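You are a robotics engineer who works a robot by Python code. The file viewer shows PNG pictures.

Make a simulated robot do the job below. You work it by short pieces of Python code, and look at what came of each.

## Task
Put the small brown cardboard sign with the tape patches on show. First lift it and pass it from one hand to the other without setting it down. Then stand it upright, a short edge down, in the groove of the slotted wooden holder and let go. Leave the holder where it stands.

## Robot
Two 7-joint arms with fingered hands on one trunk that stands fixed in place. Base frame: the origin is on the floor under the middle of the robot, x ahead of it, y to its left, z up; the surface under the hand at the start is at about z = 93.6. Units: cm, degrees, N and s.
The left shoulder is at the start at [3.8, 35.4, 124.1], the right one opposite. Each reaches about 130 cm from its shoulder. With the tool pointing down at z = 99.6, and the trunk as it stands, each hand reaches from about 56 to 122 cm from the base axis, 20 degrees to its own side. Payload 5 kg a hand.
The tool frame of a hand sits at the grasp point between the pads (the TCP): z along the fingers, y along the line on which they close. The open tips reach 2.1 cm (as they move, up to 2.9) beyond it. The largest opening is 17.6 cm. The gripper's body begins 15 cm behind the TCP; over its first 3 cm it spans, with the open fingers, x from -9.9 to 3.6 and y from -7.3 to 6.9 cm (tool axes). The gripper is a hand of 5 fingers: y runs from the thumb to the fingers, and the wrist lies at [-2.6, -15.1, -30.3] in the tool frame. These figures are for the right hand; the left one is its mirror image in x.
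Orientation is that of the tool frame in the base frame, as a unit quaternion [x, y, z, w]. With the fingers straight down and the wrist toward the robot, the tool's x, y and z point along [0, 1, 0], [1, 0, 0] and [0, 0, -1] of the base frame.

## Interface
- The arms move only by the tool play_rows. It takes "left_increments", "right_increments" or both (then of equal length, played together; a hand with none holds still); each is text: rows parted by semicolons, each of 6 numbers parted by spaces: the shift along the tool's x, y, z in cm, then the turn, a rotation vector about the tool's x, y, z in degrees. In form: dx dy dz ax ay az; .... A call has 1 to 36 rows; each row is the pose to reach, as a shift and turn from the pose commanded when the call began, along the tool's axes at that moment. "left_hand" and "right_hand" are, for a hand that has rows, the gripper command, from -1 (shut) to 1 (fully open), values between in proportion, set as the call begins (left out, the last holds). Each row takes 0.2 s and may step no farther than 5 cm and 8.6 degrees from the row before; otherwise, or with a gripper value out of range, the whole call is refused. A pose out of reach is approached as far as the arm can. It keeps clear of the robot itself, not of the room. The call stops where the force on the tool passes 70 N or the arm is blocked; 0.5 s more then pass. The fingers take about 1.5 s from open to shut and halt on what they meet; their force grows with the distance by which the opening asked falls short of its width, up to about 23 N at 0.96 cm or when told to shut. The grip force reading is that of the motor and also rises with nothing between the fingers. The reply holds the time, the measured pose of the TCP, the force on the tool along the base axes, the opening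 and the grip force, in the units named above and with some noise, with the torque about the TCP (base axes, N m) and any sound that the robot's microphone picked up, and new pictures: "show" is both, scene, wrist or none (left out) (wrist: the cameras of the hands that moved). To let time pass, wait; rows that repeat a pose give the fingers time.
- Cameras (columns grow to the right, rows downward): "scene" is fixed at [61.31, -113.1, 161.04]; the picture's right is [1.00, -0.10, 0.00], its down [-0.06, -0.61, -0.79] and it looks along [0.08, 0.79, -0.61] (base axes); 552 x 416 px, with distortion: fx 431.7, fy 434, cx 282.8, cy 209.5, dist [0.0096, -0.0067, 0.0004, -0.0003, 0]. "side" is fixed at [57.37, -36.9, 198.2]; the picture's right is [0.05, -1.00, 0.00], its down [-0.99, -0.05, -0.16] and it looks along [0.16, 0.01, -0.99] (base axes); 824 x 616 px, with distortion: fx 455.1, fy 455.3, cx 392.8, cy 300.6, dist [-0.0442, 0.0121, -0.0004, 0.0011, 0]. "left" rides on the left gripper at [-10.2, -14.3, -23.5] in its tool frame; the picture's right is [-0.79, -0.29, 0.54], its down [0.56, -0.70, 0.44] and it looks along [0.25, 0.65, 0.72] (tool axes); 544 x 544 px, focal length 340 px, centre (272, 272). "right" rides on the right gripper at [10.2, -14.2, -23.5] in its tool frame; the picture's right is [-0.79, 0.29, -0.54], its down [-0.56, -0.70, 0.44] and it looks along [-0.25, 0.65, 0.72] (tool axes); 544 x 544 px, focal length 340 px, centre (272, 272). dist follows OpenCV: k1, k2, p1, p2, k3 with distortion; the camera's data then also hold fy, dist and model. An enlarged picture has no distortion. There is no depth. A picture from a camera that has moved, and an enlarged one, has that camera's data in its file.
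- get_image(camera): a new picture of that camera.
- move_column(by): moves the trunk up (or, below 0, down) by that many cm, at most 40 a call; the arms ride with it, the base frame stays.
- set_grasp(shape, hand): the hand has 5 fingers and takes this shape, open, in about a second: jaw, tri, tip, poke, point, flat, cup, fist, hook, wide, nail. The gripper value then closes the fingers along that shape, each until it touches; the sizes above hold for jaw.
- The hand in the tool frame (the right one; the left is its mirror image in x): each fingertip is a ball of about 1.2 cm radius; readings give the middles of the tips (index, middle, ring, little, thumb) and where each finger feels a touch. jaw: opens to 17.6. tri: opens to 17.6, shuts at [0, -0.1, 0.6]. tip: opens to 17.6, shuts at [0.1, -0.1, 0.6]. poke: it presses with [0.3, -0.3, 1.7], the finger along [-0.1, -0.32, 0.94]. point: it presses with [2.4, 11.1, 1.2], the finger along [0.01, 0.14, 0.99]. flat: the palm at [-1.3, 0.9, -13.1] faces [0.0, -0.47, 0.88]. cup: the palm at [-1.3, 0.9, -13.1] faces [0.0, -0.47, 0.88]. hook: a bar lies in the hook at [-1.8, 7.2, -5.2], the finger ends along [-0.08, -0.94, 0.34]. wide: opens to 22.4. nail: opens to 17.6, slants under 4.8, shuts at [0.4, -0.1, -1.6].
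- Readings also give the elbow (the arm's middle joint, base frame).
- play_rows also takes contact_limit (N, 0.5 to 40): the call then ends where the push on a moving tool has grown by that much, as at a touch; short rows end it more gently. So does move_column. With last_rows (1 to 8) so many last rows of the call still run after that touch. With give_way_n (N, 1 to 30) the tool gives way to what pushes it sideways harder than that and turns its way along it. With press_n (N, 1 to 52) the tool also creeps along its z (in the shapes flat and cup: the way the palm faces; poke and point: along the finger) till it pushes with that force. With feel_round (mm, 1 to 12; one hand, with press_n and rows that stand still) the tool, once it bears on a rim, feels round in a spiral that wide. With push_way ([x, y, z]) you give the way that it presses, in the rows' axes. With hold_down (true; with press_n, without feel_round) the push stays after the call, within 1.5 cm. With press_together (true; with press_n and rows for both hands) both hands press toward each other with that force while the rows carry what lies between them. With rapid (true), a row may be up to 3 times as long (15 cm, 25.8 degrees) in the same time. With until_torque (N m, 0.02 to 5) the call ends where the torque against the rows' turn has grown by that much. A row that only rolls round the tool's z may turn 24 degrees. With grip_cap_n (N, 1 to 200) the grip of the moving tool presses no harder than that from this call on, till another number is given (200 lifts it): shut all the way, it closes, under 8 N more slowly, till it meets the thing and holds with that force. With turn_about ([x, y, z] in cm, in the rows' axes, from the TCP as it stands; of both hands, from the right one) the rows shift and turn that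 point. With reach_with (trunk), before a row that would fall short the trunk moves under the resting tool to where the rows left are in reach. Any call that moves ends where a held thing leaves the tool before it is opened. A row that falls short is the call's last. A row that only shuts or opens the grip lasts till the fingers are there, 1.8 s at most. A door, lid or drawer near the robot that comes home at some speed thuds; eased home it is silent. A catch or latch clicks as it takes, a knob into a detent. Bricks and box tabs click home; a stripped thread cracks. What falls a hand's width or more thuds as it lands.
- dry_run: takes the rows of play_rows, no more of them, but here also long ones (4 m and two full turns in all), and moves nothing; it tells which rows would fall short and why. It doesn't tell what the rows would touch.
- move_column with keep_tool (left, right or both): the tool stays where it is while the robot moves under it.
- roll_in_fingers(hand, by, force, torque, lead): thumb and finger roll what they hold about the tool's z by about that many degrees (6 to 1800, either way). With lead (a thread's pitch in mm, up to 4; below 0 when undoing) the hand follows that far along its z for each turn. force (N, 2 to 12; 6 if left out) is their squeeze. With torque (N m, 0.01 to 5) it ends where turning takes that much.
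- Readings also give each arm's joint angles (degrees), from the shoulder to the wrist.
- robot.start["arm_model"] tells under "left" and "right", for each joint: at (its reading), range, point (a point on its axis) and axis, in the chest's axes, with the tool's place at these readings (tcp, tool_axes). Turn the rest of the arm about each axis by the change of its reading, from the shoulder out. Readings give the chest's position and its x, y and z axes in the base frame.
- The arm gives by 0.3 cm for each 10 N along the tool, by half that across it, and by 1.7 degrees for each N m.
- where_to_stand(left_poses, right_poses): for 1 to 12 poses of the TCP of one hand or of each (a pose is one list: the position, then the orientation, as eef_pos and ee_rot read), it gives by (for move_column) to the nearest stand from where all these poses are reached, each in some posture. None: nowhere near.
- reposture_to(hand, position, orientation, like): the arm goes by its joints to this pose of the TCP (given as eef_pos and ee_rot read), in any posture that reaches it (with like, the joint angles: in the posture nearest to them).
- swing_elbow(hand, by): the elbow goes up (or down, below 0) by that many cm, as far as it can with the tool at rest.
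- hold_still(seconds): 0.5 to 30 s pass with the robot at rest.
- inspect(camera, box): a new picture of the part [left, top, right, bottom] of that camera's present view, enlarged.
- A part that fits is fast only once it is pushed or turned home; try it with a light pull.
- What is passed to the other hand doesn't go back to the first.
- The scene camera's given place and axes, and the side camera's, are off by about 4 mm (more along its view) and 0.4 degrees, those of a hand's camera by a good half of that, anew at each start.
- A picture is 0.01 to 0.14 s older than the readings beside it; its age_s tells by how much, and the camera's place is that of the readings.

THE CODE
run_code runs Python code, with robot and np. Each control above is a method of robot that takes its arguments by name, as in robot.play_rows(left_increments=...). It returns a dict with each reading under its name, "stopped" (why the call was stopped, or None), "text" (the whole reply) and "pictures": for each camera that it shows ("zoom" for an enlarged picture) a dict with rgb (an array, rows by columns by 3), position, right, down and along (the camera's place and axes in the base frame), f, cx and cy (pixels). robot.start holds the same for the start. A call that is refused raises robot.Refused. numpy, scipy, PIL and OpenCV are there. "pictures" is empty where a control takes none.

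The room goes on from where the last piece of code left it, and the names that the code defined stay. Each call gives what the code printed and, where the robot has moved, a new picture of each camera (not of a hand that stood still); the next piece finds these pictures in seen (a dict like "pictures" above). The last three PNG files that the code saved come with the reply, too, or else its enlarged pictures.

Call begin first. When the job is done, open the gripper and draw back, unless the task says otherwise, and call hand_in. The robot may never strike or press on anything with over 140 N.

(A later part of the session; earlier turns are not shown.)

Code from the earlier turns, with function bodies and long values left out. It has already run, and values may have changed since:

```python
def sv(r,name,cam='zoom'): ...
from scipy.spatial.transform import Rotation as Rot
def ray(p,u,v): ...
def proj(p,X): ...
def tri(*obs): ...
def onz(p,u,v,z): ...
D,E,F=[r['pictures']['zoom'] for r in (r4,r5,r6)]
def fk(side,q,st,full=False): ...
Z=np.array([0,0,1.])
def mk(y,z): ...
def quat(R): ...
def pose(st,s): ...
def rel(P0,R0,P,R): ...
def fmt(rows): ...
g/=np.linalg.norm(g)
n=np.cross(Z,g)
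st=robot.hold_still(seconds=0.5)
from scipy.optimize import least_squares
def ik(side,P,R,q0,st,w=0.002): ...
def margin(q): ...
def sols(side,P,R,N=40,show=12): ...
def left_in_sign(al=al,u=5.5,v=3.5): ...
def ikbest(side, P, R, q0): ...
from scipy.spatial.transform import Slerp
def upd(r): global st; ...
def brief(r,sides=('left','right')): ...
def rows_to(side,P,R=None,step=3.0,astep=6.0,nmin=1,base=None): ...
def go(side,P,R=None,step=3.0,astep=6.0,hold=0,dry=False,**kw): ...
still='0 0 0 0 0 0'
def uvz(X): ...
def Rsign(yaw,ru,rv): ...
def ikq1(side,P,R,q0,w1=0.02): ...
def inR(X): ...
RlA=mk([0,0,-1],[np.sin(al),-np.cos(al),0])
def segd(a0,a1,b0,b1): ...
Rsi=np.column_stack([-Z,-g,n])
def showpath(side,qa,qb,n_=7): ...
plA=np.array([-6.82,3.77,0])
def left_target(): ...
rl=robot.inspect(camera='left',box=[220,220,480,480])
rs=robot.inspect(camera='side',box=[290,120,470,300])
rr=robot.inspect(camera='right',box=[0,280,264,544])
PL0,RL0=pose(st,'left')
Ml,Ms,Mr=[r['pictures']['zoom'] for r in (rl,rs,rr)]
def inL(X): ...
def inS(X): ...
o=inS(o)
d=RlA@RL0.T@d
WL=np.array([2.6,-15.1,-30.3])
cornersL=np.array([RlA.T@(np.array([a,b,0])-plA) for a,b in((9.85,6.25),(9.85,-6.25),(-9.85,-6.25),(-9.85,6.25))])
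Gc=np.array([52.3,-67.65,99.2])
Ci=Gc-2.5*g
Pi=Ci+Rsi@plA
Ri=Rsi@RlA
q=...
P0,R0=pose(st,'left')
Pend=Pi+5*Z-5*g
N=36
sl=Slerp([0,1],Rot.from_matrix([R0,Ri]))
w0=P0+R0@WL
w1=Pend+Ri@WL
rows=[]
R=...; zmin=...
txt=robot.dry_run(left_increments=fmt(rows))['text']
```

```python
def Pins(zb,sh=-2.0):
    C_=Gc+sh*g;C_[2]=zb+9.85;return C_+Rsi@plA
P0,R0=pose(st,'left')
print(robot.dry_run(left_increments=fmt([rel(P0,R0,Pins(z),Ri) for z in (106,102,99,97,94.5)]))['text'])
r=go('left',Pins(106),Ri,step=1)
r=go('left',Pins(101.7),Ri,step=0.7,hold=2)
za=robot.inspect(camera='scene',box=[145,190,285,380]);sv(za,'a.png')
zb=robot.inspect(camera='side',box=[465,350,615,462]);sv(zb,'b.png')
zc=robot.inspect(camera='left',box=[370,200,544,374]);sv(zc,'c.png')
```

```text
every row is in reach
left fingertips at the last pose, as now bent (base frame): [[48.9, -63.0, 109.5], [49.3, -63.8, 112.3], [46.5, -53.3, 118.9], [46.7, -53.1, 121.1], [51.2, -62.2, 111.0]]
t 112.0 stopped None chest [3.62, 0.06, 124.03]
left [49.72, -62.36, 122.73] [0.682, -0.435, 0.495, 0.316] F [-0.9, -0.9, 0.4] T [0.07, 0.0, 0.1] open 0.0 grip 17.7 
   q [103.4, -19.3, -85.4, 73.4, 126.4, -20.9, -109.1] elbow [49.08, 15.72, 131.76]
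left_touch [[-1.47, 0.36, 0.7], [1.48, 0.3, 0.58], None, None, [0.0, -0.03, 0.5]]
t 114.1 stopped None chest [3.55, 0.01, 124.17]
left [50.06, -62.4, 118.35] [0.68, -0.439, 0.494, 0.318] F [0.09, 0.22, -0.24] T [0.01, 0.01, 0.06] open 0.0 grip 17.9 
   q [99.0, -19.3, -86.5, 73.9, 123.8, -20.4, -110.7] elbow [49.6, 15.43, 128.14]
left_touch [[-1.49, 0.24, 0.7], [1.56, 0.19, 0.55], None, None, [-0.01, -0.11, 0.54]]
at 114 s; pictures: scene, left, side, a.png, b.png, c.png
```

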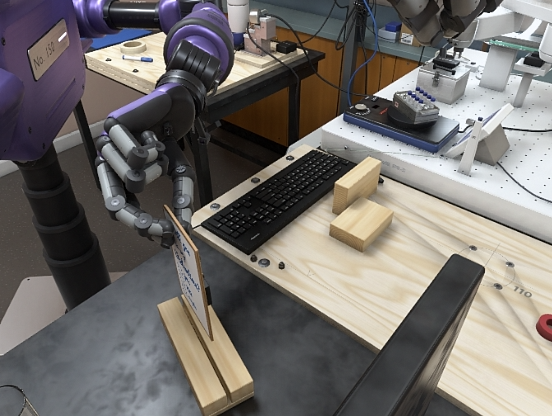

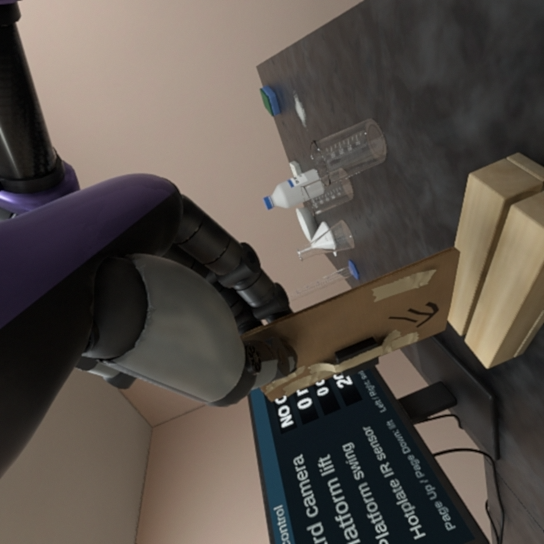

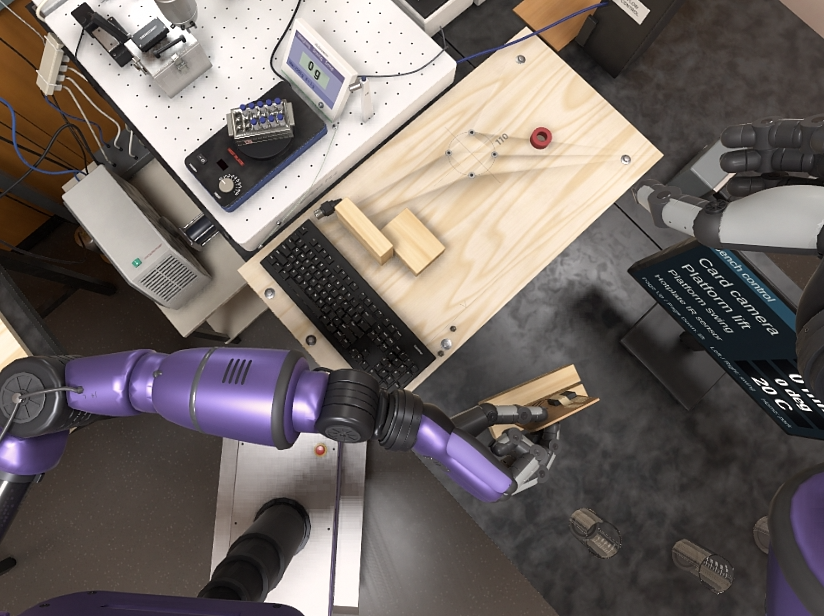

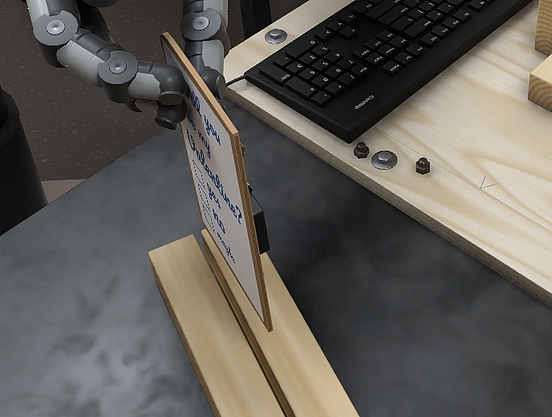

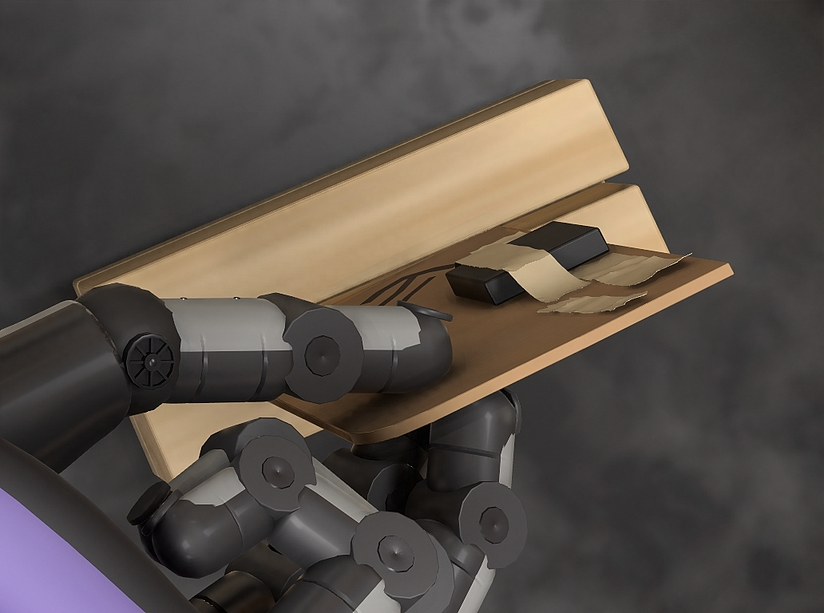

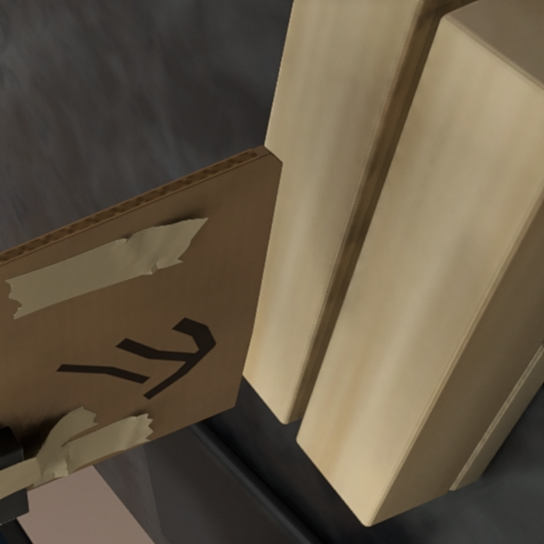

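```python
ya=robot.inspect(camera='scene',box=[165,280,245,360]);sv(ya,'a.png')
yb=robot.inspect(camera='side',box=[500,362,605,440]);sv(yb,'b.png')
yc=robot.inspect(camera='left',box=[324,150,544,370]);sv(yc,'c.png')
```

```text
at 114 s; pictures: a.png, b.png, c.png
```

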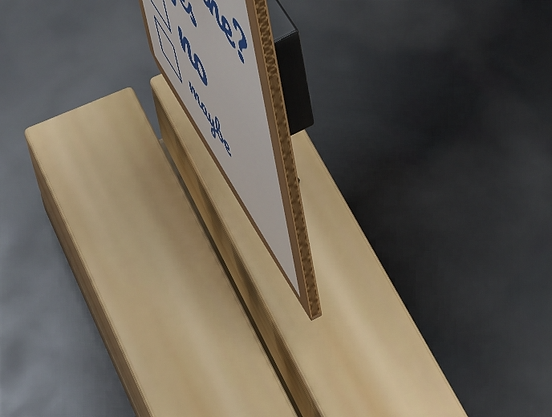

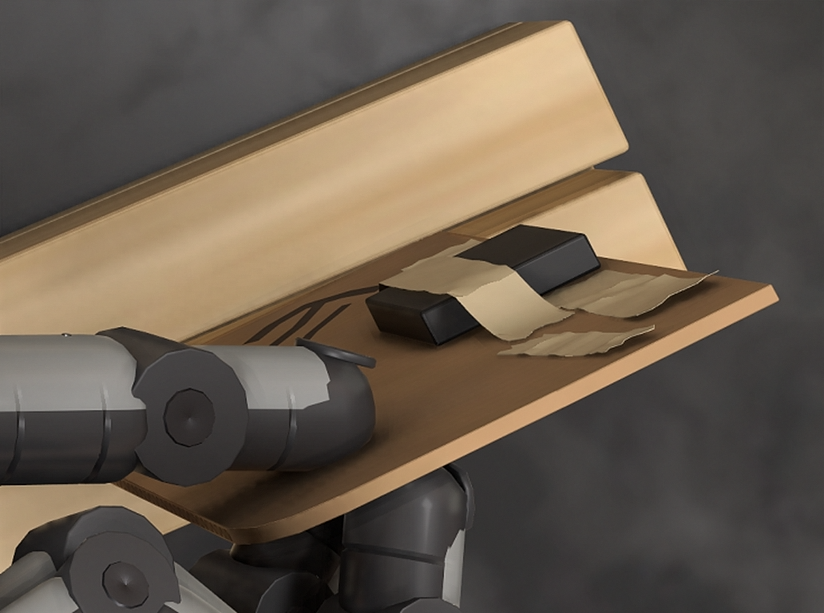

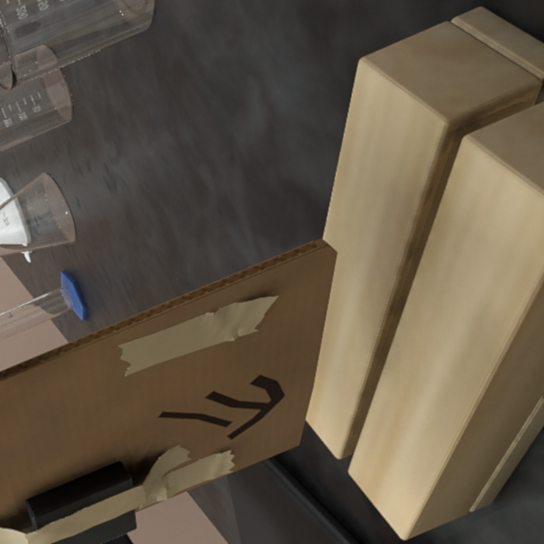

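```python
Ya,Yb,Yc,Za,Zb,Zc=[r['pictures']['zoom'] for r in (ya,yb,yc,za,zb,zc)]
Lfull=seen['left']
def hpt(nm,L,W,gw):
    s=-L/2 if nm[-1]=='L' else L/2
    t_={'far':W/2,'gfar':gw/2,'gnear':-gw/2,'near':-W/2}[nm[:-1]]
    return np.array([s,t_,0])
obsH=[('sc',Ya,'nearL',24,129),('sc',Ya,'gnearL',132,87),('sc',Ya,'gfarL',150,78)]+[('sc',E,k,*v) for k,v in dict(nearL=(117,90),gnearL=(178,64),gfarL=(189,59),farL=(247,36),farR=(405,315),gfarR=(339,350),gnearR=(325,358),nearR=(251,394)).items()]+[('si',D,k,*v) for k,v in dict(farL=(119,314),gfarL=(159,408),gnearL=(166,422),nearL=(207,519),farR=(616,104),gfarR=(658,196),gnearR=(666,211),nearR=(708,302)).items()]+[('le',Yc,k,*v) for k,v in dict(nearL=(359,59),gnearL=(447,123),gfarL=(464,137),gnearR=(341,461),gfarR=(348,472),farR=(404,541)).items()]+[('ri',F,k,*v) for k,v in dict(farL=(70,154),gfarL=(46,249),gnearL=(40,266),nearL=(13,373),farR=(514,182),gfarR=(515,252)).items()]
CI={'sc':0,'si':1,'le':2,'ri':3};SG={'sc':(.5,.4),'si':(.5,.4),'le':(.3,.3),'ri':(.3,.3)}
def corr(p,c):
    Rr=Rot.from_rotvec(np.radians(c[3:])).as_matrix();q=dict(p);q['position']=np.array(p['position'])+c[:3]
    for k in('right','down','along'):q[k]=Rr@np.array(p[k])
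    return q
def unpack(x):
    c=x[:3];a=x[3];gg=np.array([np.cos(a),np.sin(a),0]);return c,np.column_stack([gg,np.cross(Z,gg),Z]),x[4:7],x[7:].reshape(4,6)
def resid(x):
    c,Rh,dim,cc=unpack(x);out=[]
    for cam,p,nm,u,v in obsH: out+=list((proj(corr(p,cc[CI[cam]]),c+Rh@hpt(nm,*dim))-[u,v])/1.2)
    for cam,i in CI.items(): out+=list(cc[i,:3]/SG[cam][0])+list(cc[i,3:]/SG[cam][1])
    return np.array(out)
x0=np.r_[Gc,np.arctan2(g[1],g[0]),21.7,8.4,0.75,np.zeros(24)]
s=least_squares(resid,x0);Hc,Rh,dim,cc=unpack(s.x);print(Hc,Rh[:,0],dim,'\n',cc,np.abs(s.fun[:-24]).max())
def cp(cam,p): return corr(p,cc[CI[cam]])
def inH(X): return Rh.T@(X-Hc)
X,e=tri((cp('sc',Ya),322,316),(cp('si',Yb),447,232),(cp('le',Yc),299,446));print('P1 tape side',inH(X),e)
X,e=tri((cp('sc',Za),238,132),(cp('si',Yb),772,285));print('P2 tape side',inH(X),e)
X,e=tri((cp('sc',Za),231,136),(cp('si',Yb),779,299));print('P2 text side',inH(X),e)
def ons(p,u,v,s_):
    o,d=ray(p,u,v);o=inH(o);d=Rh.T@d;return o+d*(s_-o[0])/d[0]
for s_ in (-7.9,-7.6,-7.3): print(s_,'P4 tape(left cam)',ons(cp('le',Yc),336,250,s_),'P4 text(scene)',ons(cp('sc',Ya),163,73,s_))
P,R=pose(st,'left');print('model',[inH(P+R@c) for c in cornersL],'tcp',inH(P))
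```

```text
[ 52.26 -67.97  98.33] [ 0.42 -0.91  0.  ] [21.96  8.46  0.68] 
 [[ 0.3   0.14 -0.44 -0.44 -0.3   0.26]
 [-0.14  0.05 -0.04  0.01  0.08  0.09]
 [ 0.16  0.18  0.06 -0.03 -0.15  0.02]
 [-0.22 -0.25  0.11 -0.18  0.16 -0.3 ]] 1.5133495903649439
P1 tape side [3.98 0.95 3.91] [0.04 0.07 0.05]
P2 tape side [ 3.83  0.7  23.42] [0.04 0.04]
P2 text side [ 3.87  0.3  23.32] [0.02 0.02]
-7.9 P4 tape(left cam) [-7.9   0.26  3.52] P4 text(scene) [-7.9   0.2   3.47]
-7.6 P4 tape(left cam) [-7.6   0.07  3.34] P4 text(scene) [-7.6   0.14  3.8 ]
-7.3 P4 tape(left cam) [-7.3  -0.12  3.16] P4 text(scene) [-7.3   0.08  4.14]
model [array([-8.47,  0.4 ,  3.35]), array([4.02, 0.27, 3.34]), array([ 4.04,  0.25, 23.04]), array([-8.46,  0.37, 23.05])] tcp [-5.98  0.35 20.02]
at 114 s; pictures: none, as the robot has not moved
```

```python
def correct(bl,br,tr,zb,s_mid=-2.0):
    bl,br,tr=map(np.array,(bl,br,tr))
    ex=(br-bl)/np.linalg.norm(br-bl);ez=(tr-br)/np.linalg.norm(tr-br)
    Rc=Rot.align_vectors([[1,0,0],[0,0,1]],[ex,ez])[0].as_matrix()
    mid=(bl+br)/2;P,R=pose(st,'left')
    Pn=Rc@(inH(P)-mid)+np.array([s_mid,0,zb]);print('rot',np.degrees(Rot.from_matrix(Rc).as_rotvec()))
    return Hc+Rh@Pn,Rh@Rc@Rh.T@R
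Pn,Rn=correct([-8.5,0.3,3.7],[3.98,0.75,3.9],[3.85,0.5,23.4],1.0)
r=go('left',Pn,Rn,step=0.4,astep=0.6,hold=2,contact_limit=3);print(Pn)
def look():
    global Ya,Yb,Yc
    ya=robot.inspect(camera='scene',box=[165,280,255,370]);sv(ya,'a.png')
    yb=robot.inspect(camera='side',box=[475,358,605,455]);sv(yb,'b.png')
    yc=robot.inspect(camera='left',box=[344,150,544,350]);sv(yc,'c.png')
    Ya,Yb,Yc=[r['pictures']['zoom'] for r in (ya,yb,yc)]
look()
```

```text
rot [-0.73  0.65 -2.07]
t 116.4 stopped None chest [3.6, -0.14, 123.69]
left [50.06, -62.89, 115.54] [0.677, -0.449, 0.482, 0.33] F [-0.06, 0.12, -0.27] T [0.02, 0.0, 0.02] open 0.0 grip 17.9 
   q [94.7, -20.3, -85.0, 71.4, 125.4, -24.1, -116.5] elbow [49.22, 14.85, 124.58]
left_touch [[-1.52, 0.28, 0.74], [1.48, 0.22, 0.62], None, None, [0.04, -0.12, 0.45]]
[ 50.08 -62.88 115.59]
at 116 s; pictures: scene, left, side, a.png, b.png, c.png
```

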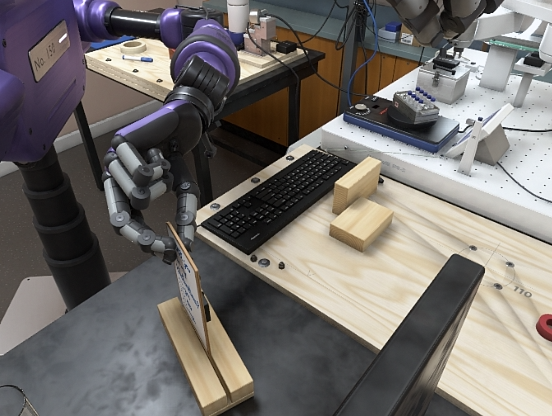

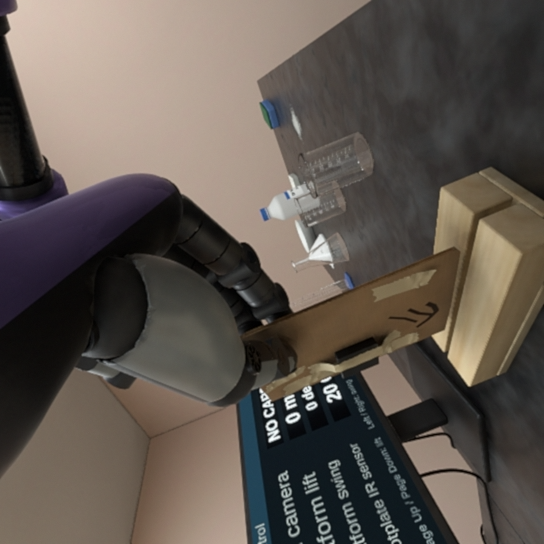

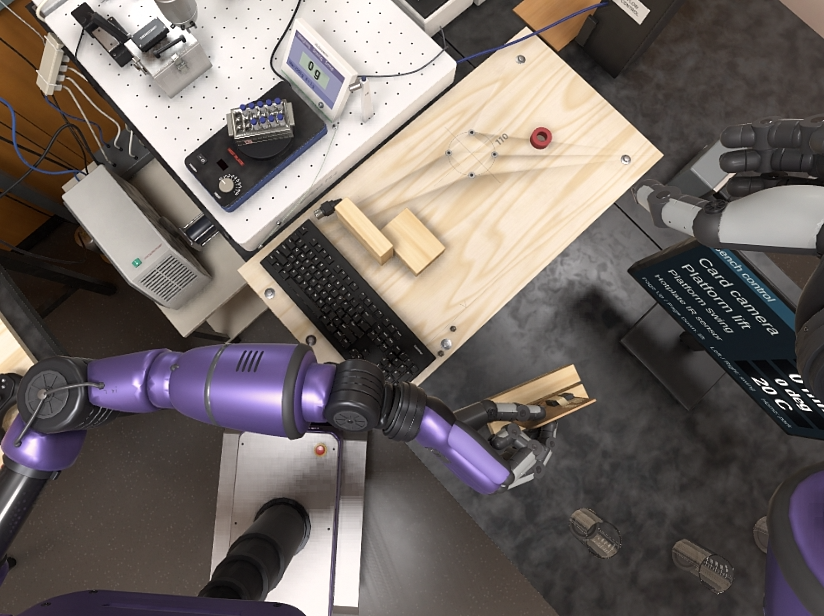

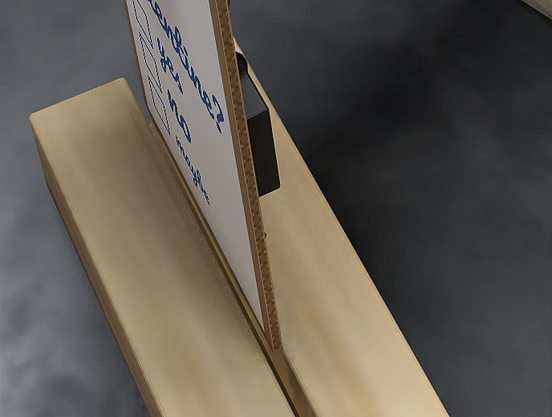

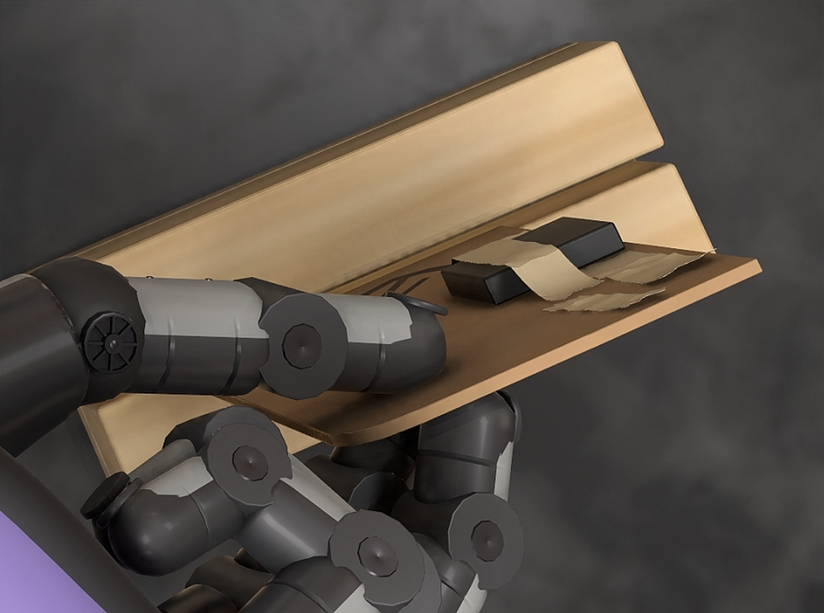

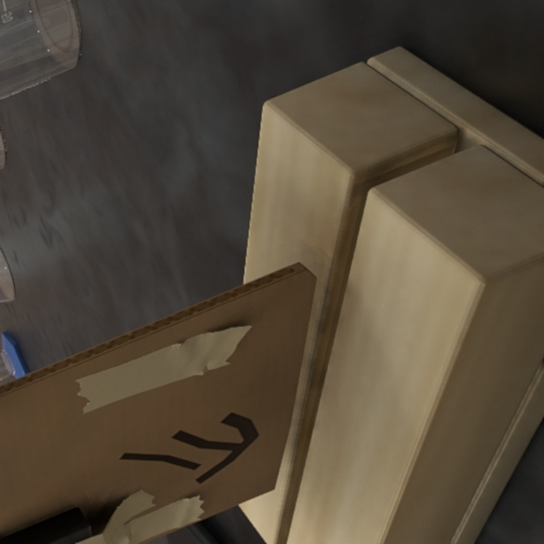

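```python
for nm,uv in dict(nearL=(263,103),gnearL=(353,172),gfarL=(371,188),farL=(484,281)).items():
    print(nm,uv,proj(cp('le',Yc),Hc+Rh@hpt(nm,*dim)))
X,e=tri((cp('sc',Ya),283,348),(cp('si',Yb),503,226),(cp('le',Yc),274,489));print('P1 tape side',inH(X),e)
X,e=tri((cp('sc',Ya),283,348),(cp('si',Yb),503,226));print('P1 tape side, fixed cams',inH(X),e)
for s_ in (-8.0,-7.7,-7.4): print(s_,'P4 tape(left cam)',ons(cp('le',Yc),316,277,s_),'P4 text(scene)',ons(cp('sc',Ya),152,120,s_))
def onzH(p,u,v,z):
    o,d=ray(p,u,v);o=inH(o);d=Rh.T@d;return o+d*(z-o[2])/d[2]
for z in (0.8,1.0,1.2): print(z,'scene text edge',onzH(cp('sc',Ya),152,120,z),onzH(cp('sc',Ya),273,351,z),'side tape edge',onzH(cp('si',Yb),330,300,z),onzH(cp('si',Yb),503,226,z))
print('groove floor',ons(cp('le',Yc),457,153,-dim[0]/2),ons(cp('le',Yc),479,144,-dim[0]/2))
```

```text
nearL (263, 103) [264.26  97.06]
gnearL (353, 172) [351.93 169.78]
gfarL (371, 188) [369.09 184.02]
farL (484, 281) [482.16 277.81]
P1 tape side [4.27 0.19 1.08] [0.03 0.07 0.08]
P1 tape side, fixed cams [4.24 0.15 1.01] [0.03 0.03]
-8.0 P4 tape(left cam) [-8.    0.38  1.13] P4 text(scene) [-8.  -0.2  0.4]
-7.7 P4 tape(left cam) [-7.7   0.17  0.94] P4 text(scene) [-7.7  -0.26  0.75]
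-7.4 P4 tape(left cam) [-7.4  -0.03  0.76] P4 text(scene) [-7.4  -0.32  1.1 ]
0.8 scene text edge [-7.66 -0.27  0.8 ] [ 4.05 -0.13  0.8 ] side tape edge [-2.26  0.08  0.8 ] [4.3  0.09 0.8 ]
1.0 scene text edge [-7.49 -0.3   1.  ] [ 4.18 -0.17  1.  ] side tape edge [-2.31  0.12  1.  ] [4.24 0.13 1.  ]
1.2 scene text edge [-7.32 -0.34  1.2 ] [ 4.32 -0.2   1.2 ] side tape edge [-2.36  0.15  1.2 ] [4.18 0.16 1.2 ]
groove floor [-10.98   0.5   -2.35] [-10.98   0.5   -2.97]
at 116 s; pictures: none, as the robot has not moved
```

```python
def shift(side,dv,step=0.2,hold=2,**kw):
    P,R=pose(st,side);d=R.T@np.array(dv,float);N=max(1,int(np.ceil(np.linalg.norm(d)/step)))
    rows=[np.r_[d*(i+1)/N,0,0,0] for i in range(N)];rows+=[rows[-1]]*hold
    r=upd(robot.play_rows(**{side+'_increments':fmt(rows)},**kw));brief(r,(side,));return r
r=shift('left',-2.0*Z+0.03*n,step=0.15,contact_limit=2)
look()
```

```text
t 120.0 stopped None chest [3.58, -0.04, 123.88]
left [50.16, -62.88, 113.42] [0.676, -0.449, 0.482, 0.329] F [0.13, -0.12, -0.03] T [-0.01, 0.0, 0.0] open 0.0 grip 17.8 
   q [93.2, -20.2, -86.2, 71.5, 125.8, -23.2, -118.2] elbow [49.39, 15.18, 123.61]
left_touch [[-1.52, 0.3, 0.72], [1.52, 0.19, 0.59], None, None, [-0.01, -0.03, 0.5]]
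at 120 s; pictures: scene, left, side, a.png, b.png, c.png
```

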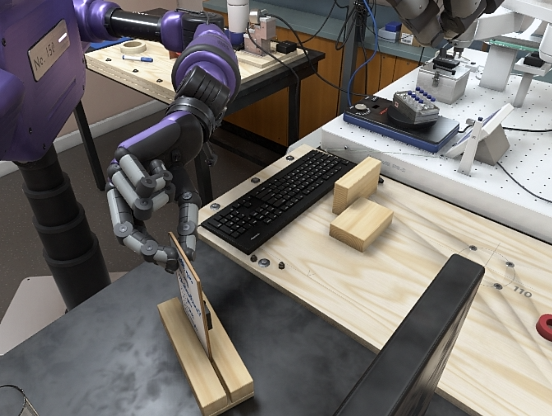

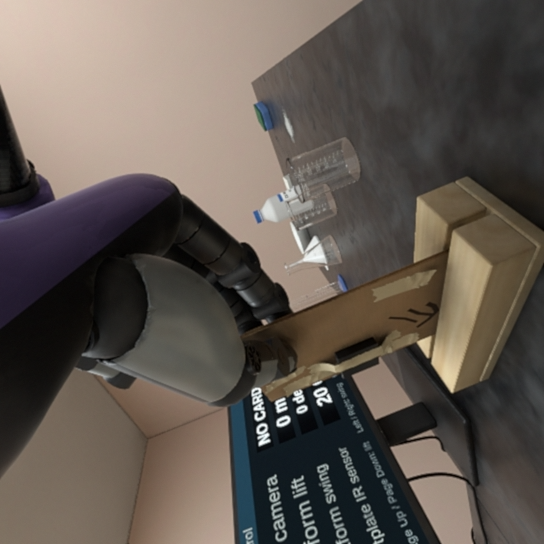

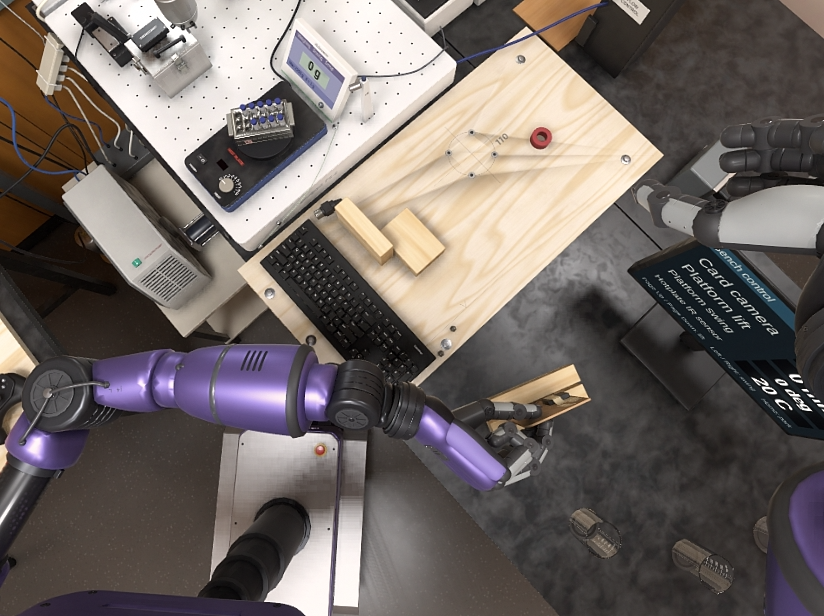

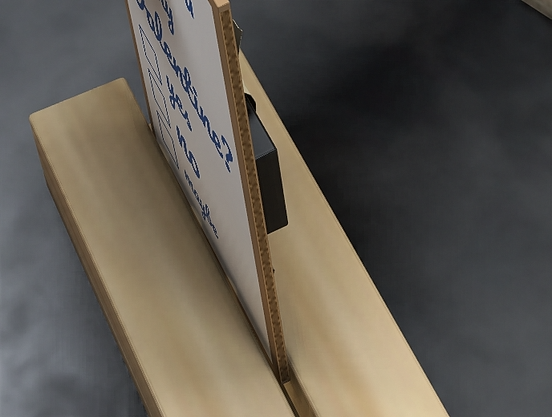

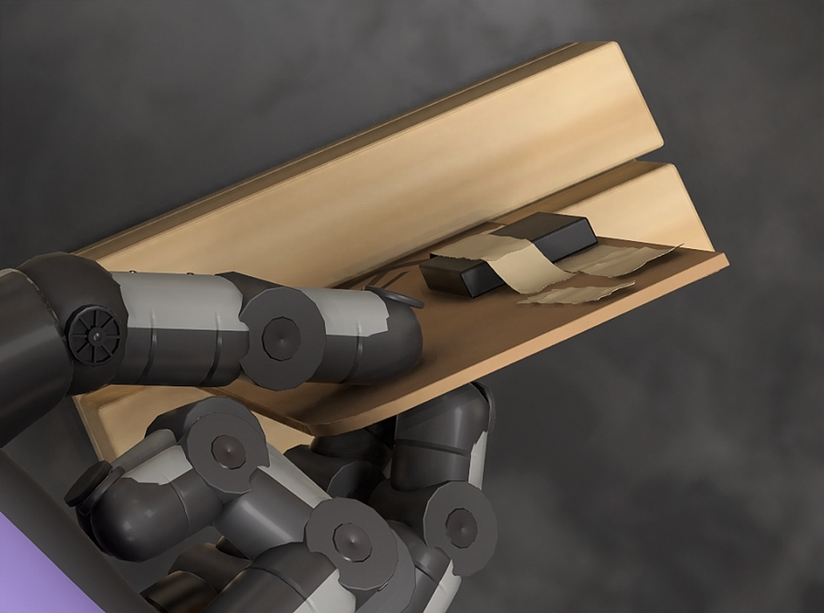

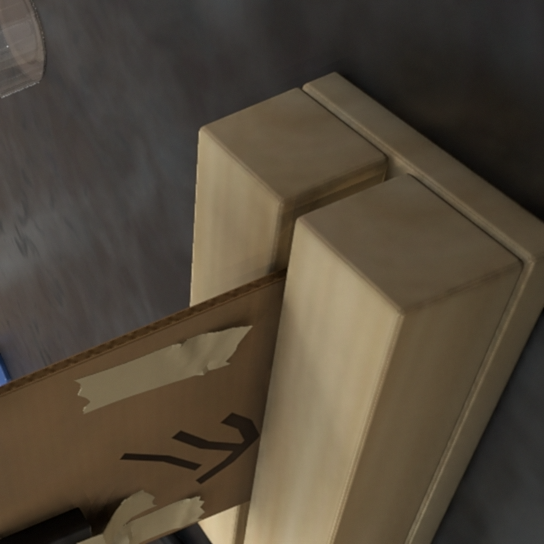

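```python
P,R=pose(st,'left');gH=Rh[:,0]
txt=robot.dry_run(left_increments=fmt([np.r_[R.T@(1.0*gH-0.8*Z),0,0,0],np.r_[R.T@(1.0*gH-3.5*Z),0,0,0]]))['text'];print(txt)
r=shift('left',-0.8*Z+(1.0*gH if txt.startswith('every') else 0),step=0.15,contact_limit=2)
r=shift('left',-2.8*Z,step=0.1,contact_limit=2)
r=upd(robot.hold_still(seconds=1));brief(r,('left',));print(inH(pose(st,'left')[0]))
look()
```

```text
every row is in reach
left fingertips at the last pose, as now bent (base frame): [[49.5, -64.3, 108.4], [49.9, -65.3, 111.3], [47.6, -54.6, 117.9], [47.8, -54.5, 120.1], [51.8, -63.7, 109.8]]
t 122.9 stopped None chest [3.59, -0.04, 123.88]
left [50.5, -63.57, 112.7] [0.676, -0.449, 0.482, 0.329] F [-0.23, -0.14, -0.3] T [0.03, -0.01, -0.01] open 0.0 grip 18.1 
   q [91.8, -21.3, -85.6, 69.4, 125.3, -24.3, -119.5] elbow [48.87, 14.01, 122.29]
left_touch [[-1.56, 0.23, 0.65], [1.52, 0.2, 0.55], None, None, [0.03, -0.16, 0.49]]
t 126.5 stopped stopped in row 15 (left hand): the force on the tool changed by as much as was asked; the commanded pose now lies on the row's line, as far along as the tool got chest [3.58, -0.05, 123.88]
left [50.48, -63.65, 111.46] [0.676, -0.449, 0.483, 0.33] F [-0.6, -0.1, 2.3] T [0.04, -0.01, -0.02] open 0.0 grip 18.4 
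   q [90.4, -21.2, -85.8, 69.6, 124.4, -24.1, -119.9] elbow [49.0, 13.86, 121.32]
left_touch [[-1.53, 0.29, 0.62], [1.5, 0.23, 0.6], None, None, [0.05, -0.27, 0.54]]
t 127.5 stopped None chest [3.58, -0.02, 123.88]
left [50.52, -63.65, 111.47] [0.676, -0.449, 0.483, 0.33] F [0.12, 0.03, 2.16] T [-0.01, 0.0, 0.01] open 0.0 grip 18.1 
   q [90.4, -21.2, -85.7, 69.5, 124.4, -24.2, -119.9] elbow [48.71, 13.58, 121.28]
left_touch [[-1.55, 0.27, 0.7], [1.48, 0.2, 0.62], None, None, [-0.01, -0.2, 0.4]]
[-4.65  0.24 13.14]
at 128 s; pictures: scene, left, side, a.png, b.png, c.png
```

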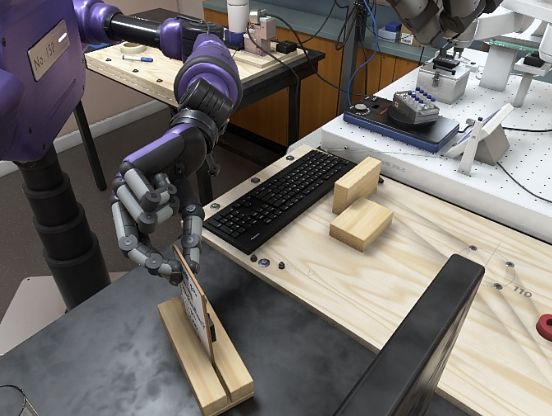

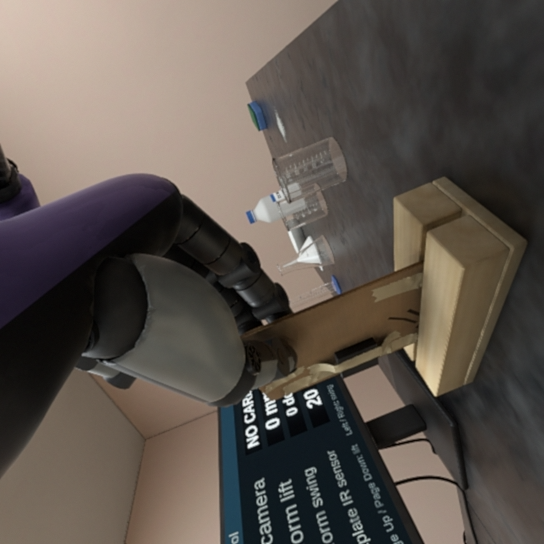

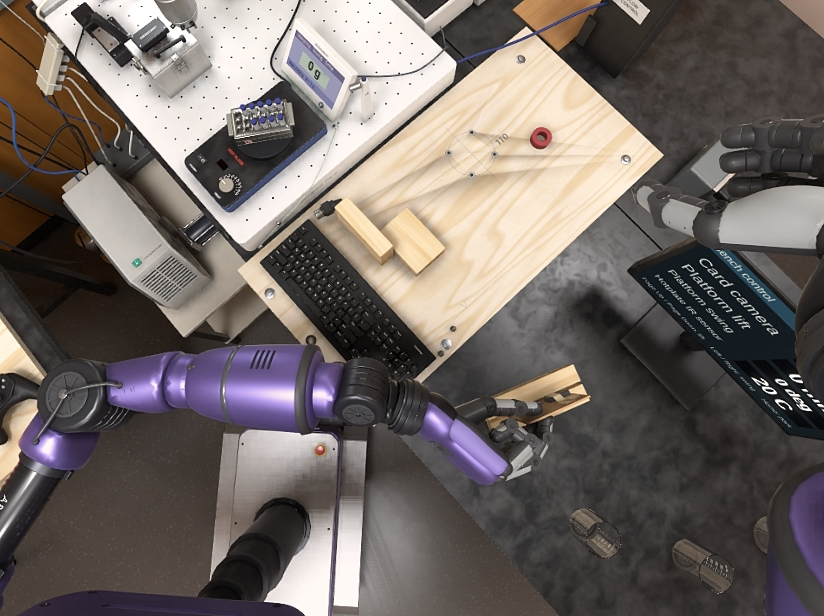

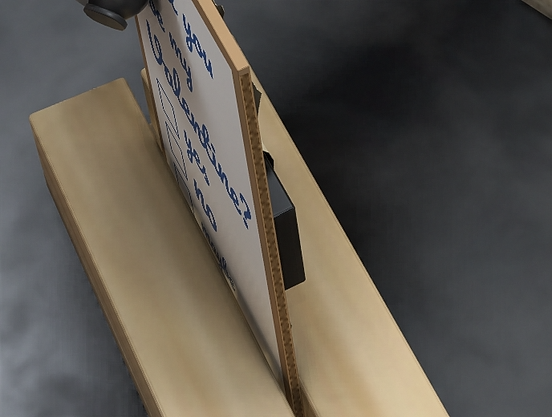

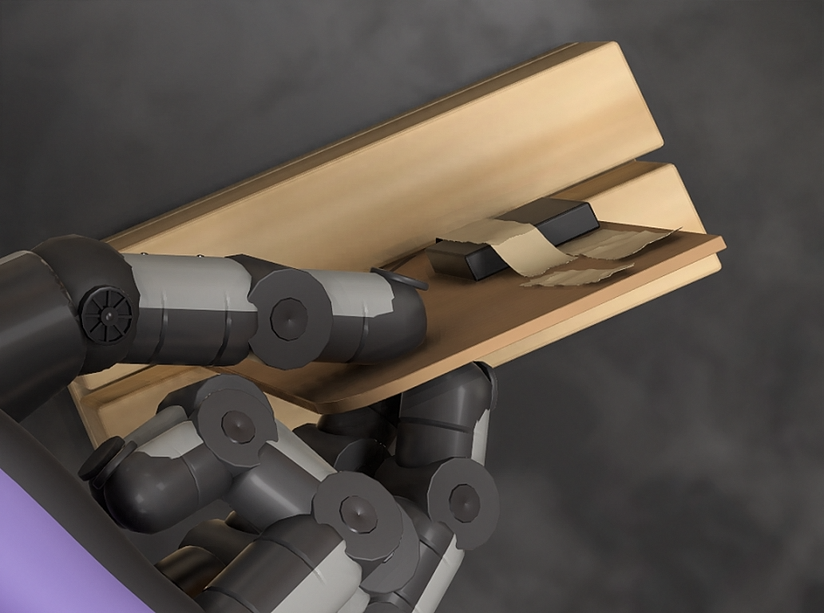

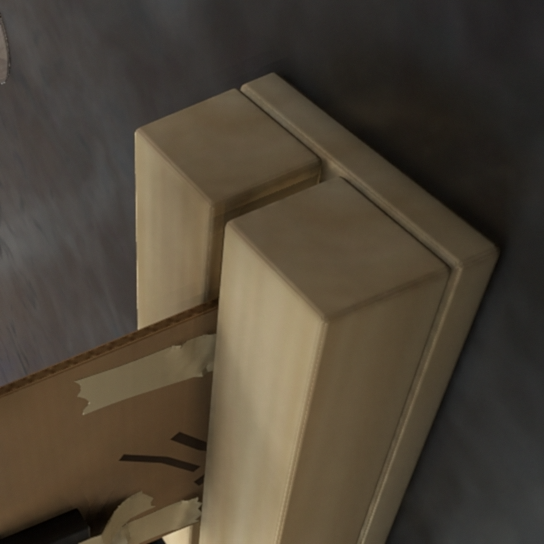

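```python
a_=ons(cp('le',Yc),326,321,-dim[0]/2);b_=ons(cp('le',Yc),447,272,-dim[0]/2);print('rail top/bottom',a_,b_)
if abs((a_[2]-b_[2])-3.08)<0.45:
    r=upd(robot.play_rows(left_increments=';'.join([still]*3),left_hand=-0.88));brief(r,('left',))
    r=upd(robot.play_rows(left_increments=';'.join([still]*4),left_hand=-0.45));brief(r,('left',))
    look()
```

```text
rail top/bottom [-10.98   4.29  -0.12] [-10.98   4.31  -3.07]
t 129.2 stopped None chest [3.59, -0.04, 123.88]
left [50.5, -63.67, 111.27] [0.676, -0.449, 0.482, 0.329] F [-0.25, -0.01, 0.58] T [0.01, 0.02, -0.03] open 1.04 grip 0.1 
   q [90.4, -21.2, -85.8, 69.5, 124.4, -24.2, -119.9] elbow [48.79, 13.9, 121.43]
t 130.8 stopped None chest [3.59, -0.04, 123.88]
left [50.5, -63.66, 111.27] [0.676, -0.449, 0.482, 0.329] F [-0.15, -0.16, -0.33] T [-0.02, -0.01, 0.01] open 4.66 grip 0.0 
   q [90.3, -21.2, -85.8, 69.5, 124.4, -24.2, -119.9] elbow [48.79, 13.9, 121.43]
at 131 s; pictures: scene, left, side, a.png, b.png, c.png
```

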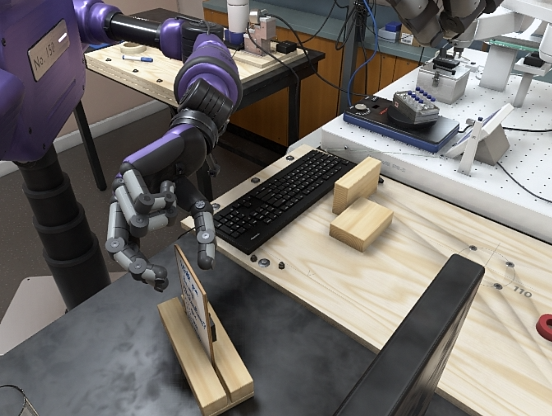

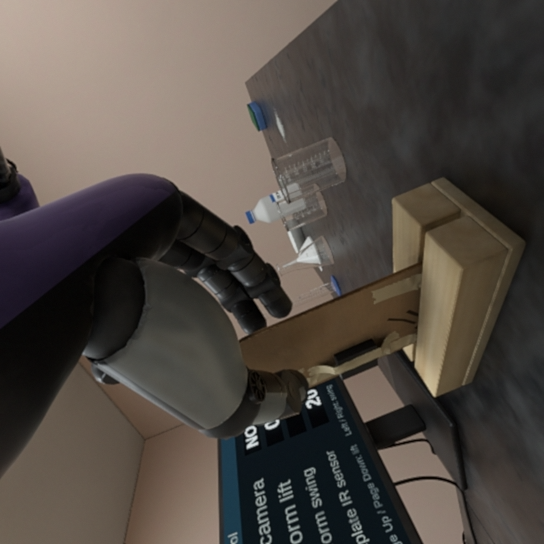

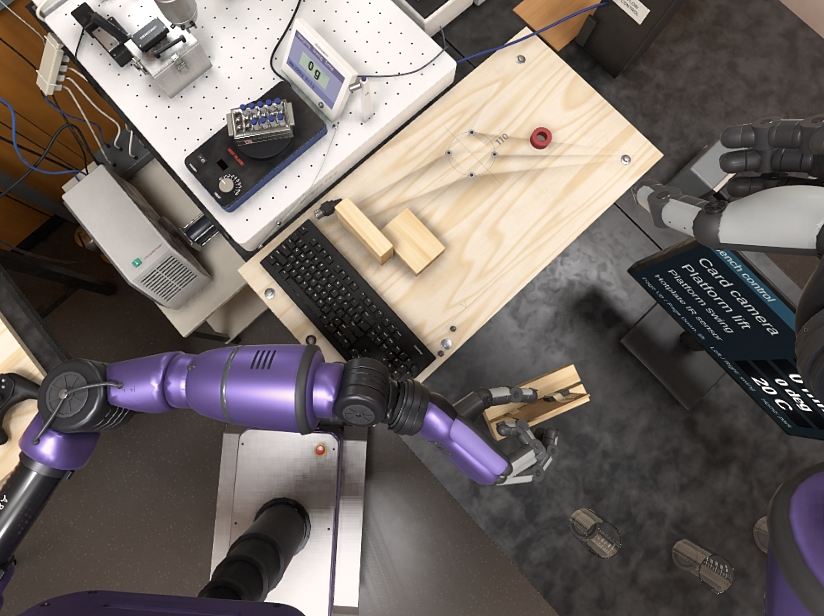

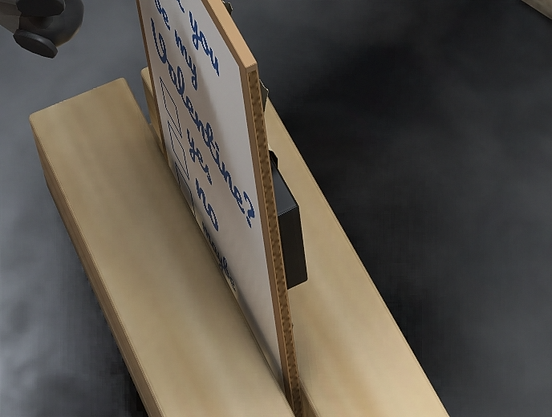

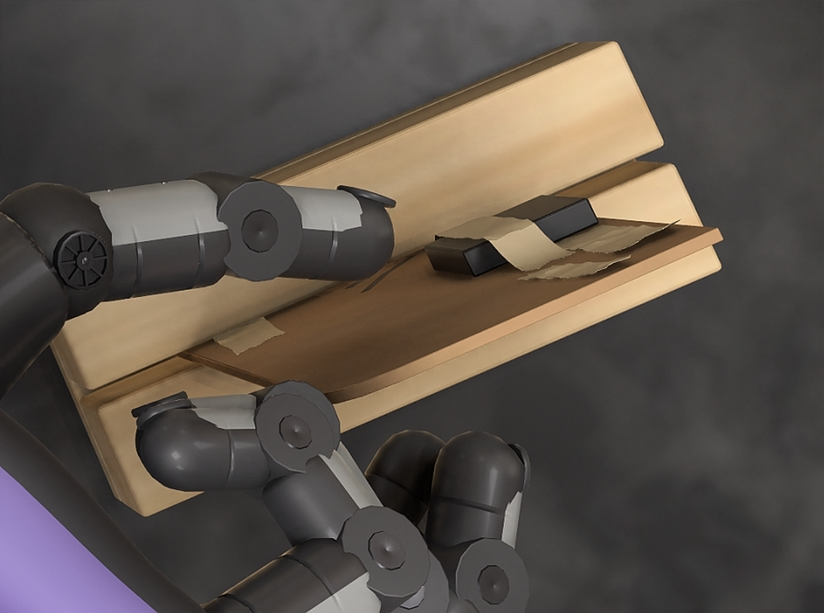

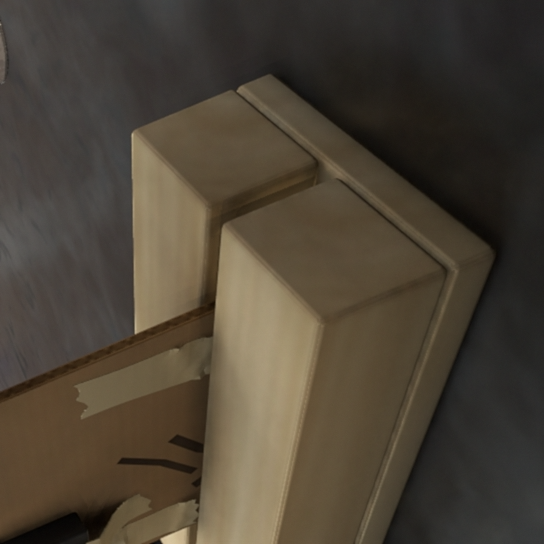

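```python
r=shift('left',-8*gH+4*Z,step=0.6,hold=0,contact_limit=3)
P,R=pose(st,'left')
tgt=P+np.array([2,14,12.])
go('left',tgt,R,step=1.5,dry=True)
r=go('left',tgt,R,step=1.5)
r=upd(robot.play_rows(left_increments=';'.join([still]*3),left_hand=1))
r=upd(robot.hold_still(seconds=3));print(r['text'])
fa=robot.inspect(camera='scene',box=[115,230,305,416]);sv(fa,'a.png')
fb=robot.inspect(camera='side',box=[460,345,610,457]);sv(fb,'b.png')
fc=robot.inspect(camera='side',box=[220,150,520,430]);sv(fc,'c.png')
```

```text
t 134.8 stopped None chest [3.57, -0.04, 123.88]
left [47.19, -56.52, 115.38] [0.677, -0.449, 0.482, 0.329] F [0.1, 0.2, -0.5] T [0.03, 0.01, -0.04] open 4.66 grip 0.1 
   q [98.7, -12.2, -89.4, 85.8, 122.7, -16.6, -108.1] elbow [51.62, 21.05, 127.79]
every row is in reach
left fingertips at the last pose, as now bent (base frame): [[45.8, -44.0, 125.8], [46.1, -45.0, 128.6], [47.3, -34.8, 134.5], [47.5, -34.3, 136.9], [52.8, -41.5, 127.2]]
t 138.0 stopped None chest [3.57, -0.05, 123.87]
left [49.04, -42.54, 127.43] [0.676, -0.449, 0.482, 0.329] F [-0.9, -0.9, 0.2] T [0.05, 0.02, 0.03] open 4.66 grip 0.0 
   q [106.6, 3.7, -83.4, 99.3, 128.3, -21.7, -104.3] elbow [52.95, 34.91, 135.04]
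time_s: 143.0
left_eef_pos: [49.05, -42.51, 127.43]
left_ee_rot: [0.676, -0.449, 0.482, 0.329]
left_force: [0.0, 0.4, 0.0]
left_mean force: [-0.22, 0.07, 0.04]
left_ft_torque: [-0.04, 0.0, 0.02]
left_opening: 17.26
left_grip_force: 0.0
left_shape: tri
left_fingertips: [[-1.5, 9.99, 0.64], [1.53, 10.12, 0.7], [4.27, -1.17, -9.69], [6.38, -1.43, -10.75], [0.0, -10.19, 0.43]]
left_joint angles: [106.6, 3.7, -83.5, 99.3, 128.2, -21.6, -104.3]
left_elbow: [52.95, 34.91, 135.04]
right_eef_pos: [80.01, -67.95, 153.06]
right_ee_rot: [0.906, 0.252, 0.328, -0.09]
right_force: [0.3, -0.2, -0.1]
right_mean force: [-0.16, -0.07, -0.08]
right_ft_torque: [-0.02, -0.01, 0.0]
right_opening: 8.71
right_grip_force: 0.1
right_shape: jaw
right_fingertips: [[1.1, 5.6, 0.74], [-1.83, 5.75, 0.66], [-4.77, 5.79, 0.06], [-7.61, 6.14, -2.04], [-0.01, -5.73, 0.52]]
right_joint angles: [-26.8, 117.3, 72.9, 83.8, 80.9, -85.4, 87.6]
right_elbow: [18.29, -78.27, 145.83]
trunk travel left (down, up): [-39.8, 40.3]
chest position: [3.59, -0.03, 123.87]
chest axes: [[0.9963, 0.0, -0.0854], [0.0, 1.0, 0.0002], [0.0854, -0.0002, 0.9963]]
at 143 s; pictures: scene, left, side, a.png, b.png, c.png
```

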